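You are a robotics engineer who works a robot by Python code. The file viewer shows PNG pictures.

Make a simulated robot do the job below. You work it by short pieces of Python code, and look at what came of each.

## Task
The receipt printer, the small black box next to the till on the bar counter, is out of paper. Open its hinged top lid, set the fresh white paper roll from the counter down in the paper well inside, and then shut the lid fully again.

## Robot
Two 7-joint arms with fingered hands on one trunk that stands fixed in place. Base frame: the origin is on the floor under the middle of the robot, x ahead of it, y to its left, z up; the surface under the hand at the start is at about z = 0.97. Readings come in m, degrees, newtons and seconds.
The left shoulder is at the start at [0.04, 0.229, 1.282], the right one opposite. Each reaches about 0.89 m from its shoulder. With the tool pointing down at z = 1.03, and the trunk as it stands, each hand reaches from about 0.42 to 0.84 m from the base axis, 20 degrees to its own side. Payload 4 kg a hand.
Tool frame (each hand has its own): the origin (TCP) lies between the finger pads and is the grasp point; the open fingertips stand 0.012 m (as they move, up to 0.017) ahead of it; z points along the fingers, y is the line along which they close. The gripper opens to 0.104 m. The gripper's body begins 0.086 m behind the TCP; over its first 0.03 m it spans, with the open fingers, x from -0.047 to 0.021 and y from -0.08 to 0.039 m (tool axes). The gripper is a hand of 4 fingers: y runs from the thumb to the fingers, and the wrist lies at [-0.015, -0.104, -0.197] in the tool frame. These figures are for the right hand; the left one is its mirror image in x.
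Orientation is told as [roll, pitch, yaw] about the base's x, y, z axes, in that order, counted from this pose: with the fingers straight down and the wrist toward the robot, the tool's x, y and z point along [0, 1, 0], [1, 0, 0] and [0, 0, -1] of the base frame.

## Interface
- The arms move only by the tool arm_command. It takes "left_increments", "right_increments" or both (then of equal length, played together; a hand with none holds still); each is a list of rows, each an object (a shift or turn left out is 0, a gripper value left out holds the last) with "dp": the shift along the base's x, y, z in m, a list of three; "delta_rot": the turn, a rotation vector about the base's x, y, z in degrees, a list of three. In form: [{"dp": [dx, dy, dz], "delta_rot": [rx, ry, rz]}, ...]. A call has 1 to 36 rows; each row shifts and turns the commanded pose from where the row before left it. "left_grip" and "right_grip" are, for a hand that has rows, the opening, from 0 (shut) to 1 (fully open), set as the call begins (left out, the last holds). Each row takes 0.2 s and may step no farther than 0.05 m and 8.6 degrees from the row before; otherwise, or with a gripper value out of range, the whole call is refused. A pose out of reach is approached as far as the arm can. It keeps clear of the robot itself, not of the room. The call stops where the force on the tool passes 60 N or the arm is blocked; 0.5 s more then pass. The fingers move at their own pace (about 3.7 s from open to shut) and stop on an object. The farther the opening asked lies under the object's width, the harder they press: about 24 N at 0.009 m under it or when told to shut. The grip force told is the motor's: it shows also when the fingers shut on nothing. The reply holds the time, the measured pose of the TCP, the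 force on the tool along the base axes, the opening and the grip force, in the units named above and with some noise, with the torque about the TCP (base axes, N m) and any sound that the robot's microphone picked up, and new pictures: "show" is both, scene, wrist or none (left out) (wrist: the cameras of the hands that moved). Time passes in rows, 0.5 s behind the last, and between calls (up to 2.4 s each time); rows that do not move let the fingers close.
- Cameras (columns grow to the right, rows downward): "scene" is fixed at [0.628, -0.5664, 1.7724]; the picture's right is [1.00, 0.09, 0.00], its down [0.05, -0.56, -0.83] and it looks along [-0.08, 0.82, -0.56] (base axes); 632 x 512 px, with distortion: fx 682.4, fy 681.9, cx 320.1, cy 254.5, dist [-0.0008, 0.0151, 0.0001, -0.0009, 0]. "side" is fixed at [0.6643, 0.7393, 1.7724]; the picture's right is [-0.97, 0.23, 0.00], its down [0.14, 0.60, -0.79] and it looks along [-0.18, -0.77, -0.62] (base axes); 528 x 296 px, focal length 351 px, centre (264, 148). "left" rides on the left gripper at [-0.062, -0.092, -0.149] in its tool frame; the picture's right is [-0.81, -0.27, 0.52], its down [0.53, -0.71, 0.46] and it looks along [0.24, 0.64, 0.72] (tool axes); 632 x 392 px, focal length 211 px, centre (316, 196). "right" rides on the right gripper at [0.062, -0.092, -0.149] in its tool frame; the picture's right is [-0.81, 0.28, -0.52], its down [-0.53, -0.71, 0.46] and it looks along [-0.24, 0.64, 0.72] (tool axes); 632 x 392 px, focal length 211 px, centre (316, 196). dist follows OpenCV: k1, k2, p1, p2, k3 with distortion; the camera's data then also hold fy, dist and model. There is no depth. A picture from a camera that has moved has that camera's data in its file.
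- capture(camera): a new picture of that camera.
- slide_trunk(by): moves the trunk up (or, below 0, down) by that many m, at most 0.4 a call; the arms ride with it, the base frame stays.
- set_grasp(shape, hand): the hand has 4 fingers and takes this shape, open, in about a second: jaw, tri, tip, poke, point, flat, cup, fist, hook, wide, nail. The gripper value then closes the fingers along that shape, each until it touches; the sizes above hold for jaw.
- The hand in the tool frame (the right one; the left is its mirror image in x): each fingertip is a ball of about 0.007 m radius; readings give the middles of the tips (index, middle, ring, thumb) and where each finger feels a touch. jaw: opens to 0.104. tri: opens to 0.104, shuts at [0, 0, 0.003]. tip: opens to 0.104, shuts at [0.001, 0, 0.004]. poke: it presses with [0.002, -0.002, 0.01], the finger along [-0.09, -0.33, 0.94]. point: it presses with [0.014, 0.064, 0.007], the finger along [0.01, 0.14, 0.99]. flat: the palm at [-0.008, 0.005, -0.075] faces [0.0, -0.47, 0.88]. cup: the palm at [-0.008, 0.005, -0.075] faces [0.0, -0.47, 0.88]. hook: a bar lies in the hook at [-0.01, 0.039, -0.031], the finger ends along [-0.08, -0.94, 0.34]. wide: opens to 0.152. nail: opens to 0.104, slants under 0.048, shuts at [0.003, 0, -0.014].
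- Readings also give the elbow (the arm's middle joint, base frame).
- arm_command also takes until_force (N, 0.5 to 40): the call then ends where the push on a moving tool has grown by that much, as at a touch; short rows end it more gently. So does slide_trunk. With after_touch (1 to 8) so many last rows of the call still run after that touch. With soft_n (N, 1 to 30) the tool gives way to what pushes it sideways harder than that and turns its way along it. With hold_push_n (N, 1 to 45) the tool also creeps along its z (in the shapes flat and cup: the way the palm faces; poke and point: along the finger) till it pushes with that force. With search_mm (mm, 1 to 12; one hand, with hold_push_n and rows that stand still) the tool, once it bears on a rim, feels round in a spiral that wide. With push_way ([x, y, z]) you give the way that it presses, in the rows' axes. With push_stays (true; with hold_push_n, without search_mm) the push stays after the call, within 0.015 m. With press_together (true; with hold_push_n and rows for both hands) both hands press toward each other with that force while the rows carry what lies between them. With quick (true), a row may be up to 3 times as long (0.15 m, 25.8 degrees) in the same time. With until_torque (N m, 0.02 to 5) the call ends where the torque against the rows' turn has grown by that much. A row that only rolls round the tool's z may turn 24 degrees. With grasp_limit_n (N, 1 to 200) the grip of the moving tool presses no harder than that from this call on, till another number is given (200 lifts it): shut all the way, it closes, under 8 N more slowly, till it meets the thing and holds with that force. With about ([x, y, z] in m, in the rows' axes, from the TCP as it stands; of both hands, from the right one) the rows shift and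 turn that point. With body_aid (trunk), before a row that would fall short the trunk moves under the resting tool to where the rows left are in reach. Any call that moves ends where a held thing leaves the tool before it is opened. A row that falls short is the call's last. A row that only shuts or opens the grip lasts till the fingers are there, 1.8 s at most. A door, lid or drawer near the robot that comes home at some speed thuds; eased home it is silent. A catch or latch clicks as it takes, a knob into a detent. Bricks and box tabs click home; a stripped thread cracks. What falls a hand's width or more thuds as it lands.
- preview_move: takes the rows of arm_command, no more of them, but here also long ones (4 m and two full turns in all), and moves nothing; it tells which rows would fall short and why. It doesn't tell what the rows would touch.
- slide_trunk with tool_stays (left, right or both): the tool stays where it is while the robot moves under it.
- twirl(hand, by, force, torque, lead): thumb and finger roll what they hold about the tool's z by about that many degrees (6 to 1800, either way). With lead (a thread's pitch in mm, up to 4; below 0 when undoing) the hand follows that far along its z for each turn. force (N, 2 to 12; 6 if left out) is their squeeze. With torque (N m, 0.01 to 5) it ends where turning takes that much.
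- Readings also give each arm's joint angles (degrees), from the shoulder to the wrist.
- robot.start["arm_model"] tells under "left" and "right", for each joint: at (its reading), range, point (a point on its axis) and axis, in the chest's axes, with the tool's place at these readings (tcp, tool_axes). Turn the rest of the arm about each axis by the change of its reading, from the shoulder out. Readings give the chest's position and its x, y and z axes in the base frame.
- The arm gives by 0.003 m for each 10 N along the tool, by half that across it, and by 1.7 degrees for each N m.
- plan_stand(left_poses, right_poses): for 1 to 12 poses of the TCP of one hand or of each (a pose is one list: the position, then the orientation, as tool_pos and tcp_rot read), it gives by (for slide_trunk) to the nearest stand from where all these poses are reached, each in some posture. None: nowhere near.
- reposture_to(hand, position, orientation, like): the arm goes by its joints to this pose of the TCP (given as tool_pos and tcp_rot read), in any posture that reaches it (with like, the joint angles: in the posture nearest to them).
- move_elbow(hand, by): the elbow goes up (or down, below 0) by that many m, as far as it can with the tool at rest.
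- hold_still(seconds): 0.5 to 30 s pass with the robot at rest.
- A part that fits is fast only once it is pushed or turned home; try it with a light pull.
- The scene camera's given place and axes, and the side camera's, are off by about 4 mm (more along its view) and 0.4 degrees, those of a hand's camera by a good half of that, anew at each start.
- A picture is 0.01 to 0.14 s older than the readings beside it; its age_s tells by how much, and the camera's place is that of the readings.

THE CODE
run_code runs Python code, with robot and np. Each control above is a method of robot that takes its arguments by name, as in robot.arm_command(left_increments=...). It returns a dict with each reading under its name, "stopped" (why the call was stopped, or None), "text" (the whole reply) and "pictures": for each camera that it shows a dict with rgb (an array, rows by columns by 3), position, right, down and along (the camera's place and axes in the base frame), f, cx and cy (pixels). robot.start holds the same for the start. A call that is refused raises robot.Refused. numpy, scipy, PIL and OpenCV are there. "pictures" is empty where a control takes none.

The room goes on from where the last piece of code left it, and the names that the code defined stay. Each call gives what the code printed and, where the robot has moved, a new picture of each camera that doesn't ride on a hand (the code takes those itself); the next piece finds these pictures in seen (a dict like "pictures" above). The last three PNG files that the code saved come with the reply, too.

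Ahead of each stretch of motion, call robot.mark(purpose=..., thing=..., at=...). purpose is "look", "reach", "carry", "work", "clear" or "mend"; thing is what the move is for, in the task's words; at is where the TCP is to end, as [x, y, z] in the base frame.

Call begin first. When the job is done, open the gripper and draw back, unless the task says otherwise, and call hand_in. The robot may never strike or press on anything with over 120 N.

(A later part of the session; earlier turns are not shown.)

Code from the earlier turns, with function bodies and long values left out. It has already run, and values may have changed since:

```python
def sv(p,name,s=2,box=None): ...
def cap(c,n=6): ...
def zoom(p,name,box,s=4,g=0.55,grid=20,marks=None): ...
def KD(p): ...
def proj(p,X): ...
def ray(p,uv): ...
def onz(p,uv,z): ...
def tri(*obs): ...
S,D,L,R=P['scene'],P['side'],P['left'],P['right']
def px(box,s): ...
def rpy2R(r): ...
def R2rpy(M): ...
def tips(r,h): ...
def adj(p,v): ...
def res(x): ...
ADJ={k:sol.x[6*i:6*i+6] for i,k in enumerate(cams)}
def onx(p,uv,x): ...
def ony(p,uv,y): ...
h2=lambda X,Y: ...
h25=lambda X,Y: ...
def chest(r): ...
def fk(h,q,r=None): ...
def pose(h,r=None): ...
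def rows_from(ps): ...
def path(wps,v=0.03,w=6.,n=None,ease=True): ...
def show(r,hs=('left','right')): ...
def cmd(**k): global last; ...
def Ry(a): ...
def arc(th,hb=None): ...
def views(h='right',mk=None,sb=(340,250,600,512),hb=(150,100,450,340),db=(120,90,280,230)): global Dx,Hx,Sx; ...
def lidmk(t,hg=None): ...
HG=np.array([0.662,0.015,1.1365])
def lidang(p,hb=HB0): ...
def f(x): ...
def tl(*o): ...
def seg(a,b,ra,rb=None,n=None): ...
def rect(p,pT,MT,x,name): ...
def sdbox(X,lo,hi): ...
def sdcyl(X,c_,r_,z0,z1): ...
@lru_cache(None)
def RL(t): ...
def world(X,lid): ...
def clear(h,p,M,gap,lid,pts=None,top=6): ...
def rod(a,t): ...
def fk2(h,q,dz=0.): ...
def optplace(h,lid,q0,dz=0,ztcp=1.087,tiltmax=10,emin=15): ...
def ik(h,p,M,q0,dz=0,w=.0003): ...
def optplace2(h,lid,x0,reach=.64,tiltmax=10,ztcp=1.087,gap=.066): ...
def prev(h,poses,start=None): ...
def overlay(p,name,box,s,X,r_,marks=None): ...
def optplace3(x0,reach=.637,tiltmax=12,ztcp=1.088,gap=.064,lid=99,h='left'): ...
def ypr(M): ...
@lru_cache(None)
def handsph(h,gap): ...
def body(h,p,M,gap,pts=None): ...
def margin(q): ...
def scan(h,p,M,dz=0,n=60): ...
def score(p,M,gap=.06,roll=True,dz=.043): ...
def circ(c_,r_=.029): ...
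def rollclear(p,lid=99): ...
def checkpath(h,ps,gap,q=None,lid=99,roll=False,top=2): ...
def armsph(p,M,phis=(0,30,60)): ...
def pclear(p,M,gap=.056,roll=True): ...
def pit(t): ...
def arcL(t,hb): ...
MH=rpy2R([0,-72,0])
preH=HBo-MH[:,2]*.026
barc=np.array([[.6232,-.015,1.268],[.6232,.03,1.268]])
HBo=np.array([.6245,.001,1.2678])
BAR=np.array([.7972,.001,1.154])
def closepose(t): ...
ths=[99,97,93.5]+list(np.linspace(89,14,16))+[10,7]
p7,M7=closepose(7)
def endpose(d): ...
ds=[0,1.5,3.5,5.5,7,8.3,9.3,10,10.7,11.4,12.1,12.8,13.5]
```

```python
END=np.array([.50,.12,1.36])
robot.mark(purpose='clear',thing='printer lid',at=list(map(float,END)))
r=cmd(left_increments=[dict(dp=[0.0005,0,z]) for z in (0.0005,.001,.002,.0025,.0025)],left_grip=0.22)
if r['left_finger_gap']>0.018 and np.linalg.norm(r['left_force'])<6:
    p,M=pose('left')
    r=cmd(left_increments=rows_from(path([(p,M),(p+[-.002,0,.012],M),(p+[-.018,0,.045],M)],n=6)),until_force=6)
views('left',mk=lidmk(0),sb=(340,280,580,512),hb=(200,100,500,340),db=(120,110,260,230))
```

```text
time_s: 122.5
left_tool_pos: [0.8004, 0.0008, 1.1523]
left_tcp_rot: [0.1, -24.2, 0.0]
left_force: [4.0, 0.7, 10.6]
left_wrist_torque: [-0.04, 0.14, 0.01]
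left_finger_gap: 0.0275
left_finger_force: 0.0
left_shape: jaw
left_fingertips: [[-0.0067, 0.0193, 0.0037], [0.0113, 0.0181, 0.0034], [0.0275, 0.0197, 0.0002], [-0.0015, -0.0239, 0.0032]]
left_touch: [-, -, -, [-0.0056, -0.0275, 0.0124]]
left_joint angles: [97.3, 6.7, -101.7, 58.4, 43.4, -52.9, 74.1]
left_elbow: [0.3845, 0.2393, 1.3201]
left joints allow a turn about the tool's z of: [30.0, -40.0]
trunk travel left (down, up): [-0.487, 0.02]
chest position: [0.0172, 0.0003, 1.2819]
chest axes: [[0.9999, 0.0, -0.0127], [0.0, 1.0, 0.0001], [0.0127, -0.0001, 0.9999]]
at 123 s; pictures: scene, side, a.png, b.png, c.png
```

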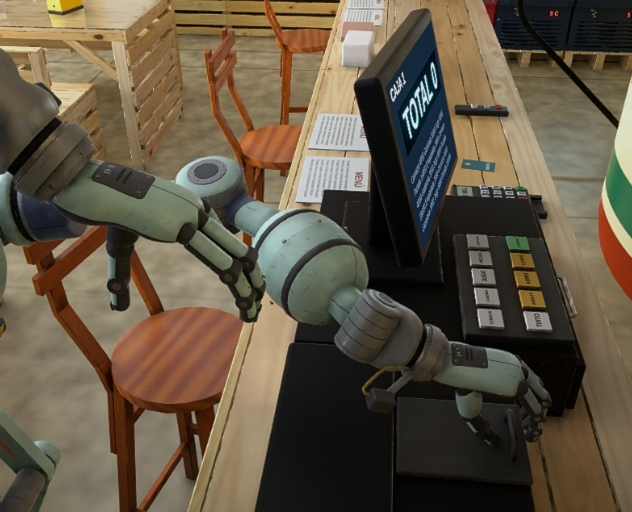

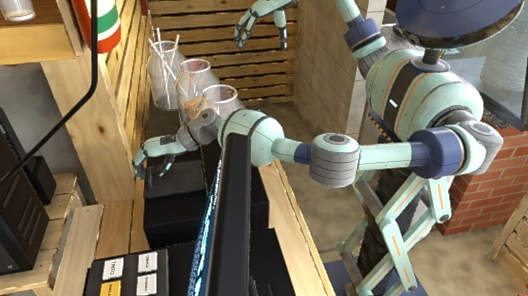

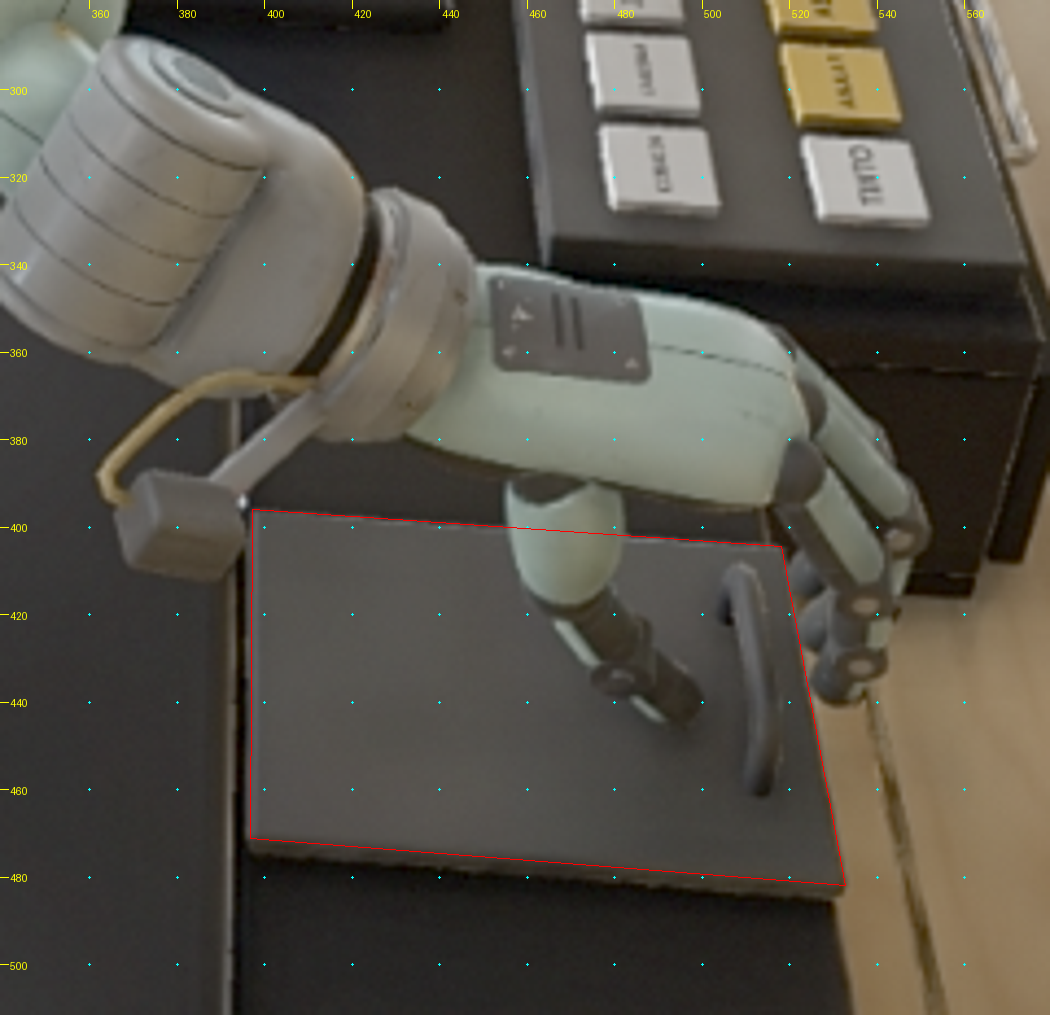

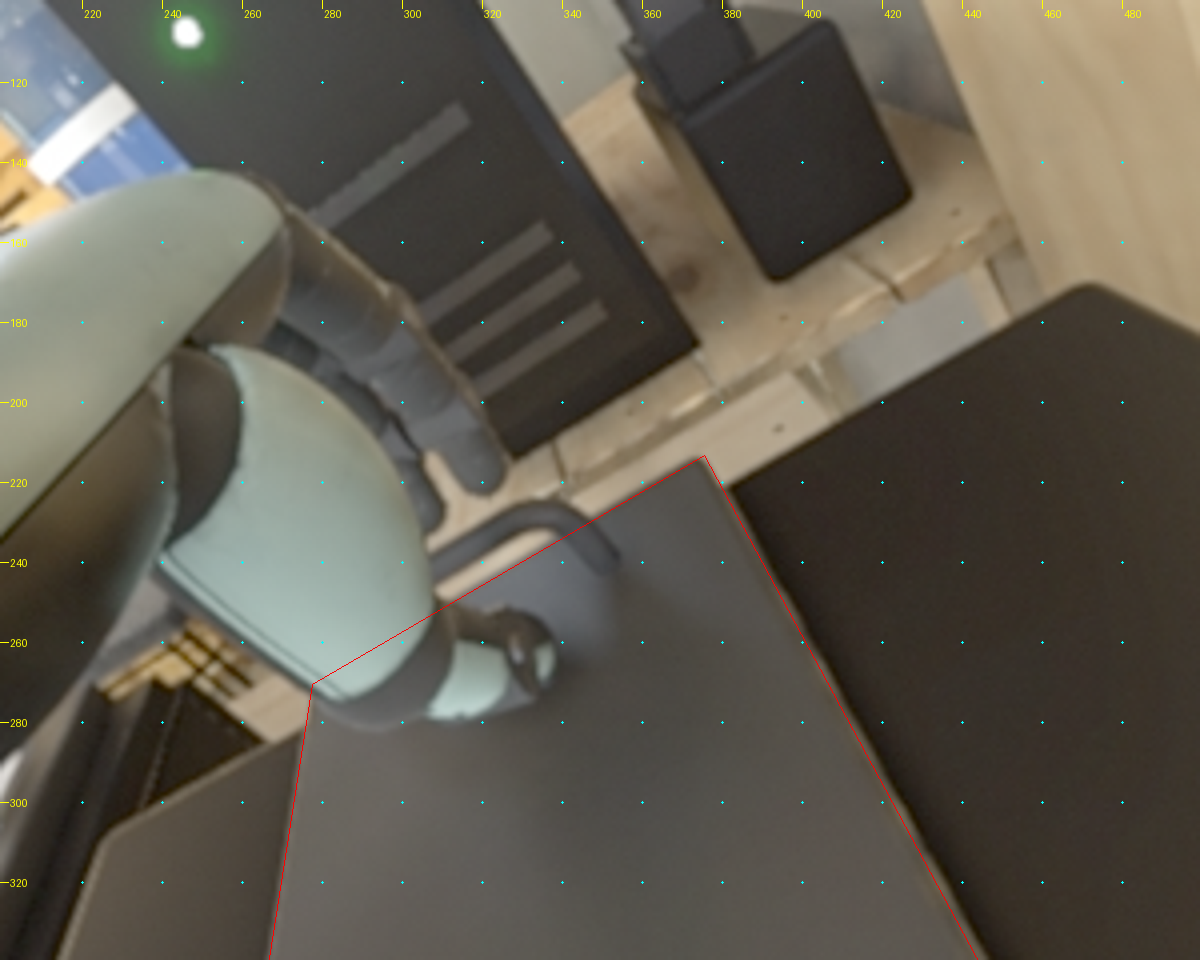

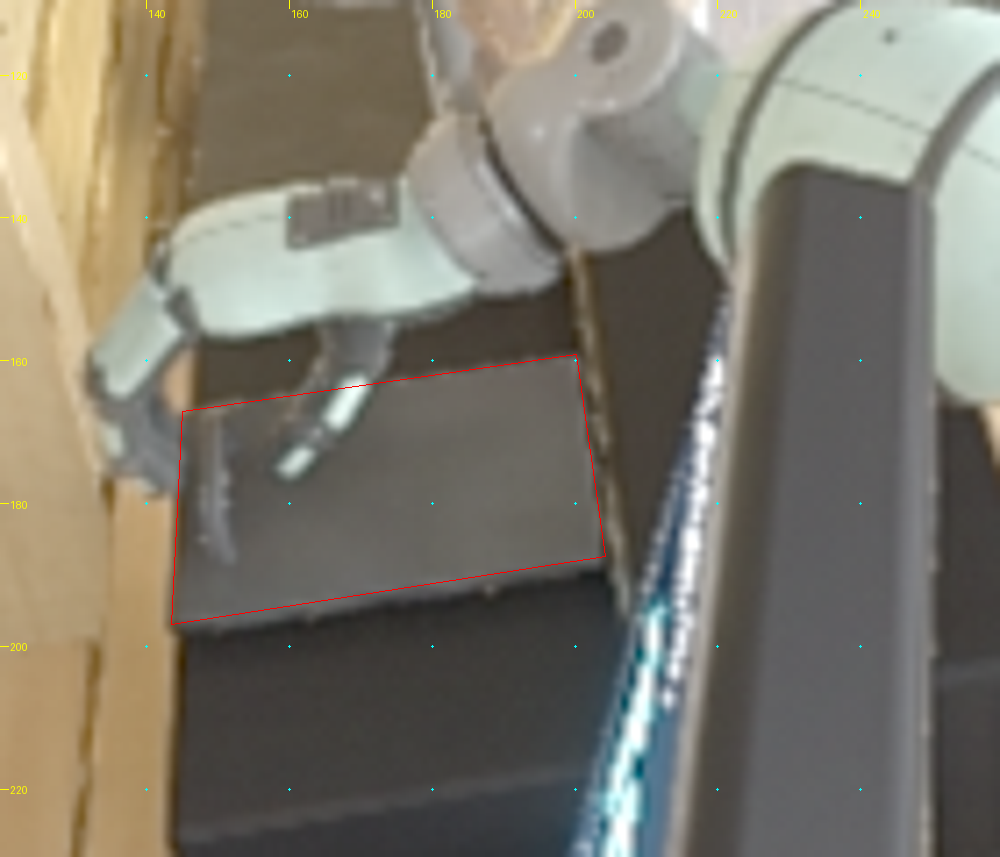

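```python
p,M=pose('left');p1=p+[-.018,0,.055]
psa=path([(p,M),(p+[-.003,0,.018],M),(p1,M)],n=5)
END=np.array([.50,.14,1.38])
psb=path([(p1,M),([.68,.03,1.30],[0,-18,0]),(END,[0,-6,0])],n=17)
print([round(pclear(a_,b_,.104,False)[0]*1000) for a_,b_ in psb[9:]])
print(robot.preview_move(left_increments=rows_from(psa+psb[1:]))['text'])
robot.mark(purpose='clear',thing='printer lid',at=list(map(float,END)))
r=cmd(left_increments=rows_from(psa))
if r['stopped'] is None and np.linalg.norm(r['left_force'])<3:
    r=cmd(left_increments=rows_from(psb),left_grip=1.0)
SF=adj(cap('scene',8),ADJ['S']);DF=adj(cap('side',8),ADJ['D'])
both=np.concatenate([S['rgb'][380:512,380:560],SF['rgb'][380:512,380:560]],1)
zoom(dict(rgb=both),'a.png',(0,0,360,132),s=4,grid=0)
sv(SF['rgb'].astype(np.uint8),'b.png',s=2)
sv(np.clip(np.abs(SF['rgb']-S['rgb'])*4,0,255).astype(np.uint8),'c.png',s=1.5)
```

```text
[46, 53, 57, 68, 83, 101, 117, 121, 119]
every row is in reach
left fingertips at the last pose, as now bent (base frame): [[0.52, 0.133, 1.371], [0.519, 0.151, 1.37], [0.519, 0.167, 1.375], [0.479, 0.141, 1.367]]
time_s: 127.2
left_tool_pos: [0.7832, 0.0008, 1.1999]
left_tcp_rot: [0.3, -24.0, -0.1]
left_force: [0.1, 0.8, 0.1]
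left_wrist_torque: [0.01, 0.02, 0.0]
left_finger_gap: 0.0225
left_finger_force: 0.0
left_shape: jaw
left_fingertips: [[-0.0067, 0.0193, 0.0037], [0.0113, 0.0181, 0.0034], [0.0275, 0.0197, 0.0002], [0.0001, -0.0198, 0.0036]]
left_joint angles: [101.4, 9.0, -98.7, 63.9, 46.1, -58.2, 71.8]
left_elbow: [0.379, 0.2531, 1.3477]
left joints allow a turn about the tool's z of: [70.0, -40.0]
trunk travel left (down, up): [-0.487, 0.02]
chest position: [0.0178, 0.0011, 1.2814]
chest axes: [[0.9999, 0.0, -0.0135], [0.0, 1.0, 0.0001], [0.0135, -0.0001, 0.9999]]
time_s: 131.9
left_tool_pos: [0.5019, 0.1395, 1.3713]
left_tcp_rot: [0.1, -6.0, 0.0]
left_force: [0.9, 0.8, -0.1]
left_wrist_torque: [0.03, -0.03, -0.01]
left_finger_gap: 0.0979
left_finger_force: 0.0
left_shape: jaw
left_fingertips: [[-0.0063, 0.0574, 0.0021], [0.0109, 0.0595, 0.0044], [0.0273, 0.0599, -0.0001], [-0.0011, -0.0593, 0.0019]]
left_joint angles: [126.9, 41.6, -84.1, 110.0, 85.5, -93.0, 67.9]
left_elbow: [0.2623, 0.4337, 1.4506]
left joints allow a turn about the tool's z of: [140.0, -120.0]
trunk travel left (down, up): [-0.487, 0.02]
chest position: [0.0177, 0.0012, 1.2814]
chest axes: [[0.9999, 0.0, -0.0134], [0.0, 1.0, 0.0], [0.0134, 0.0, 0.9999]]
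at 134 s; pictures: scene, side, a.png, b.png, c.png
```

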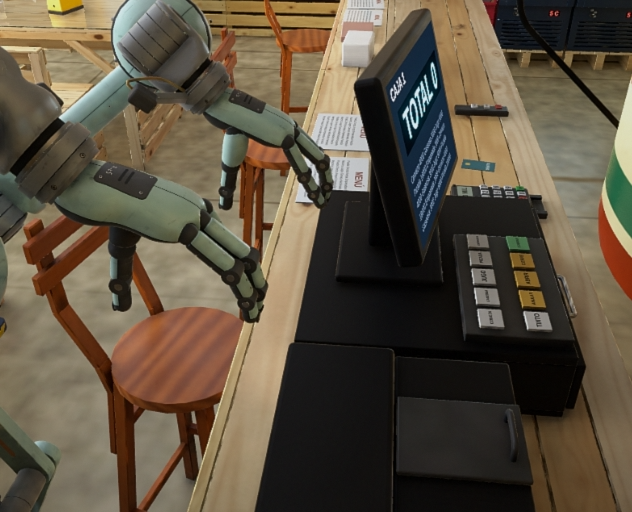

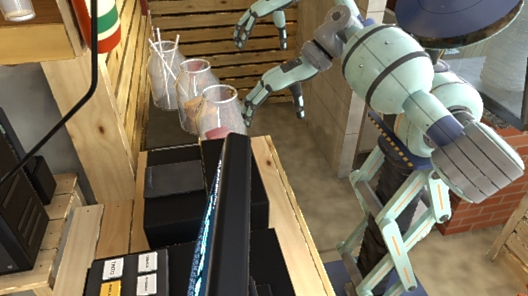

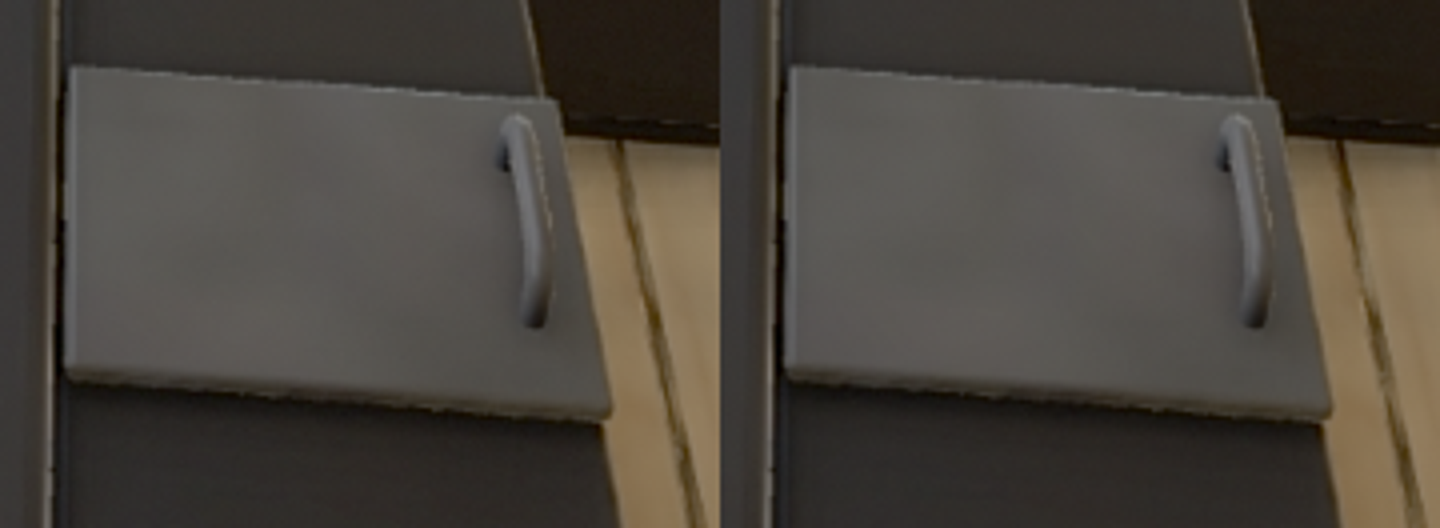

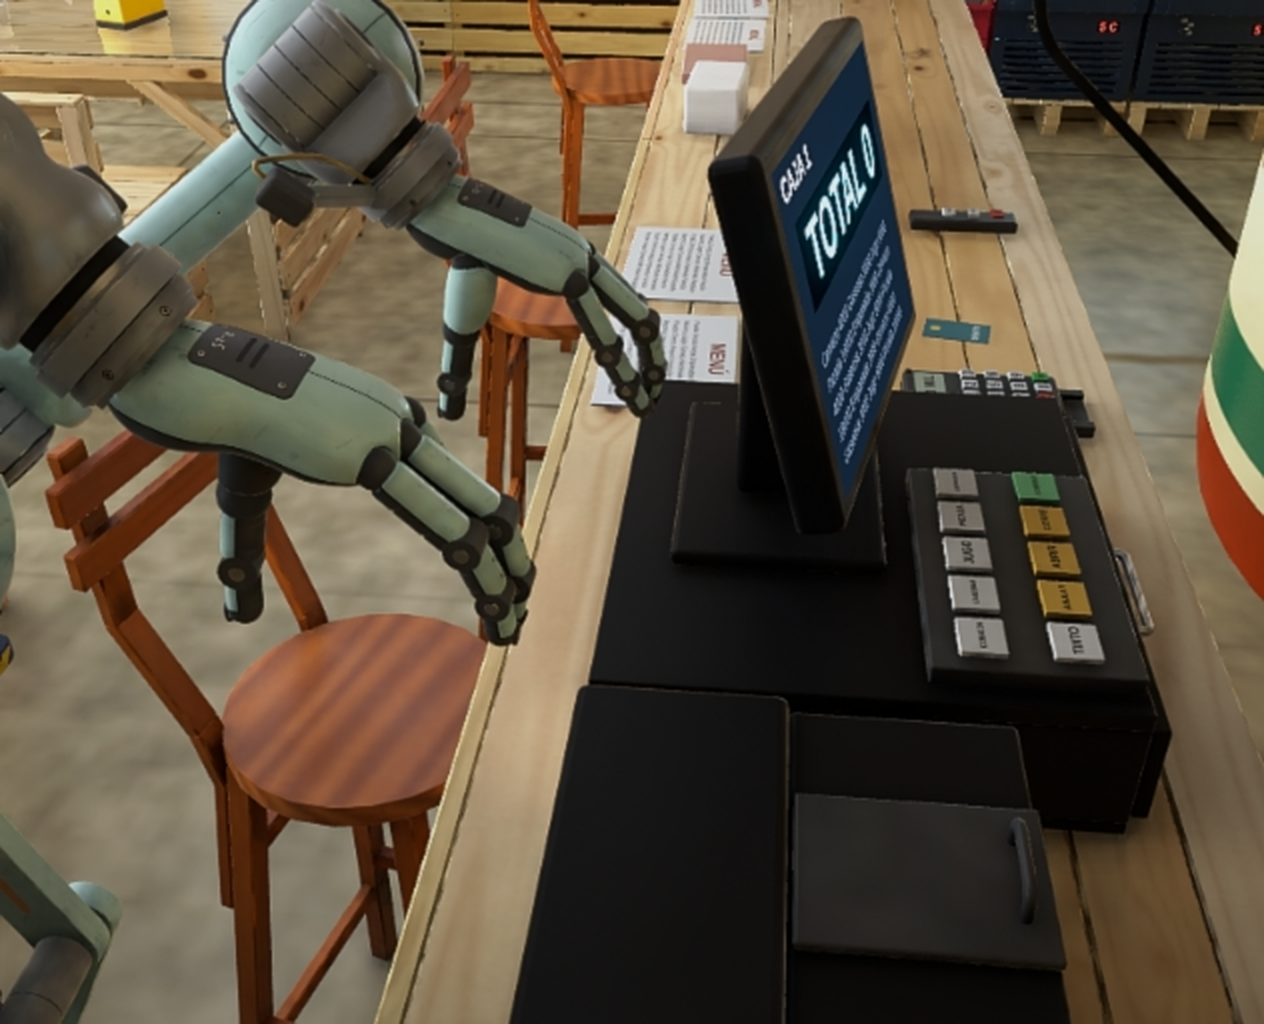

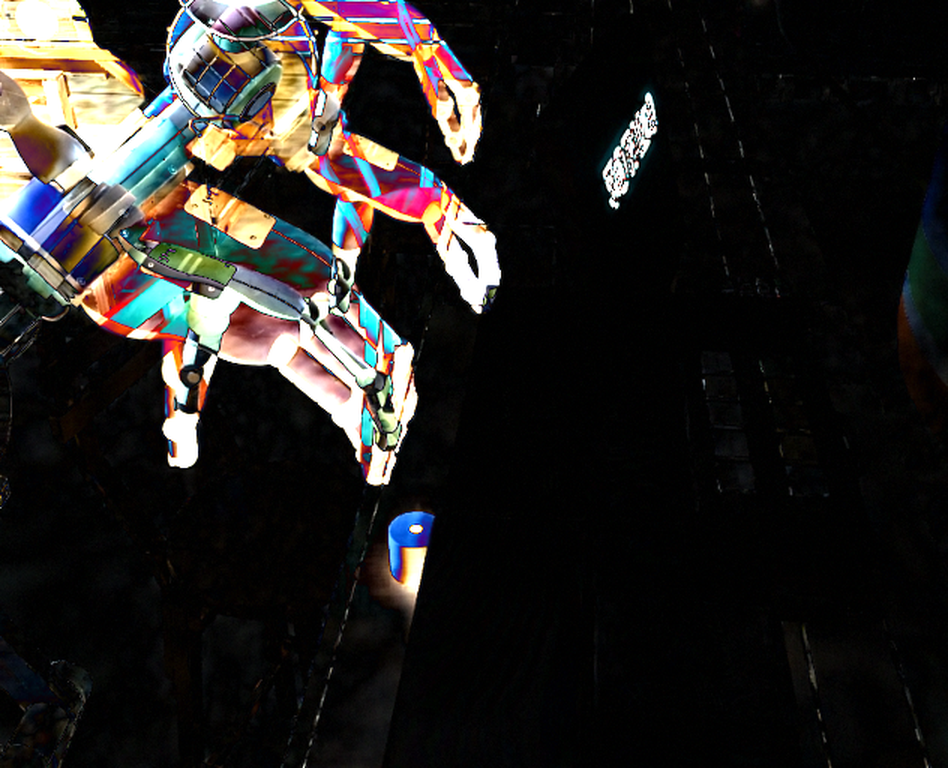

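Request:
hand_in()

```text
Handed in.
```

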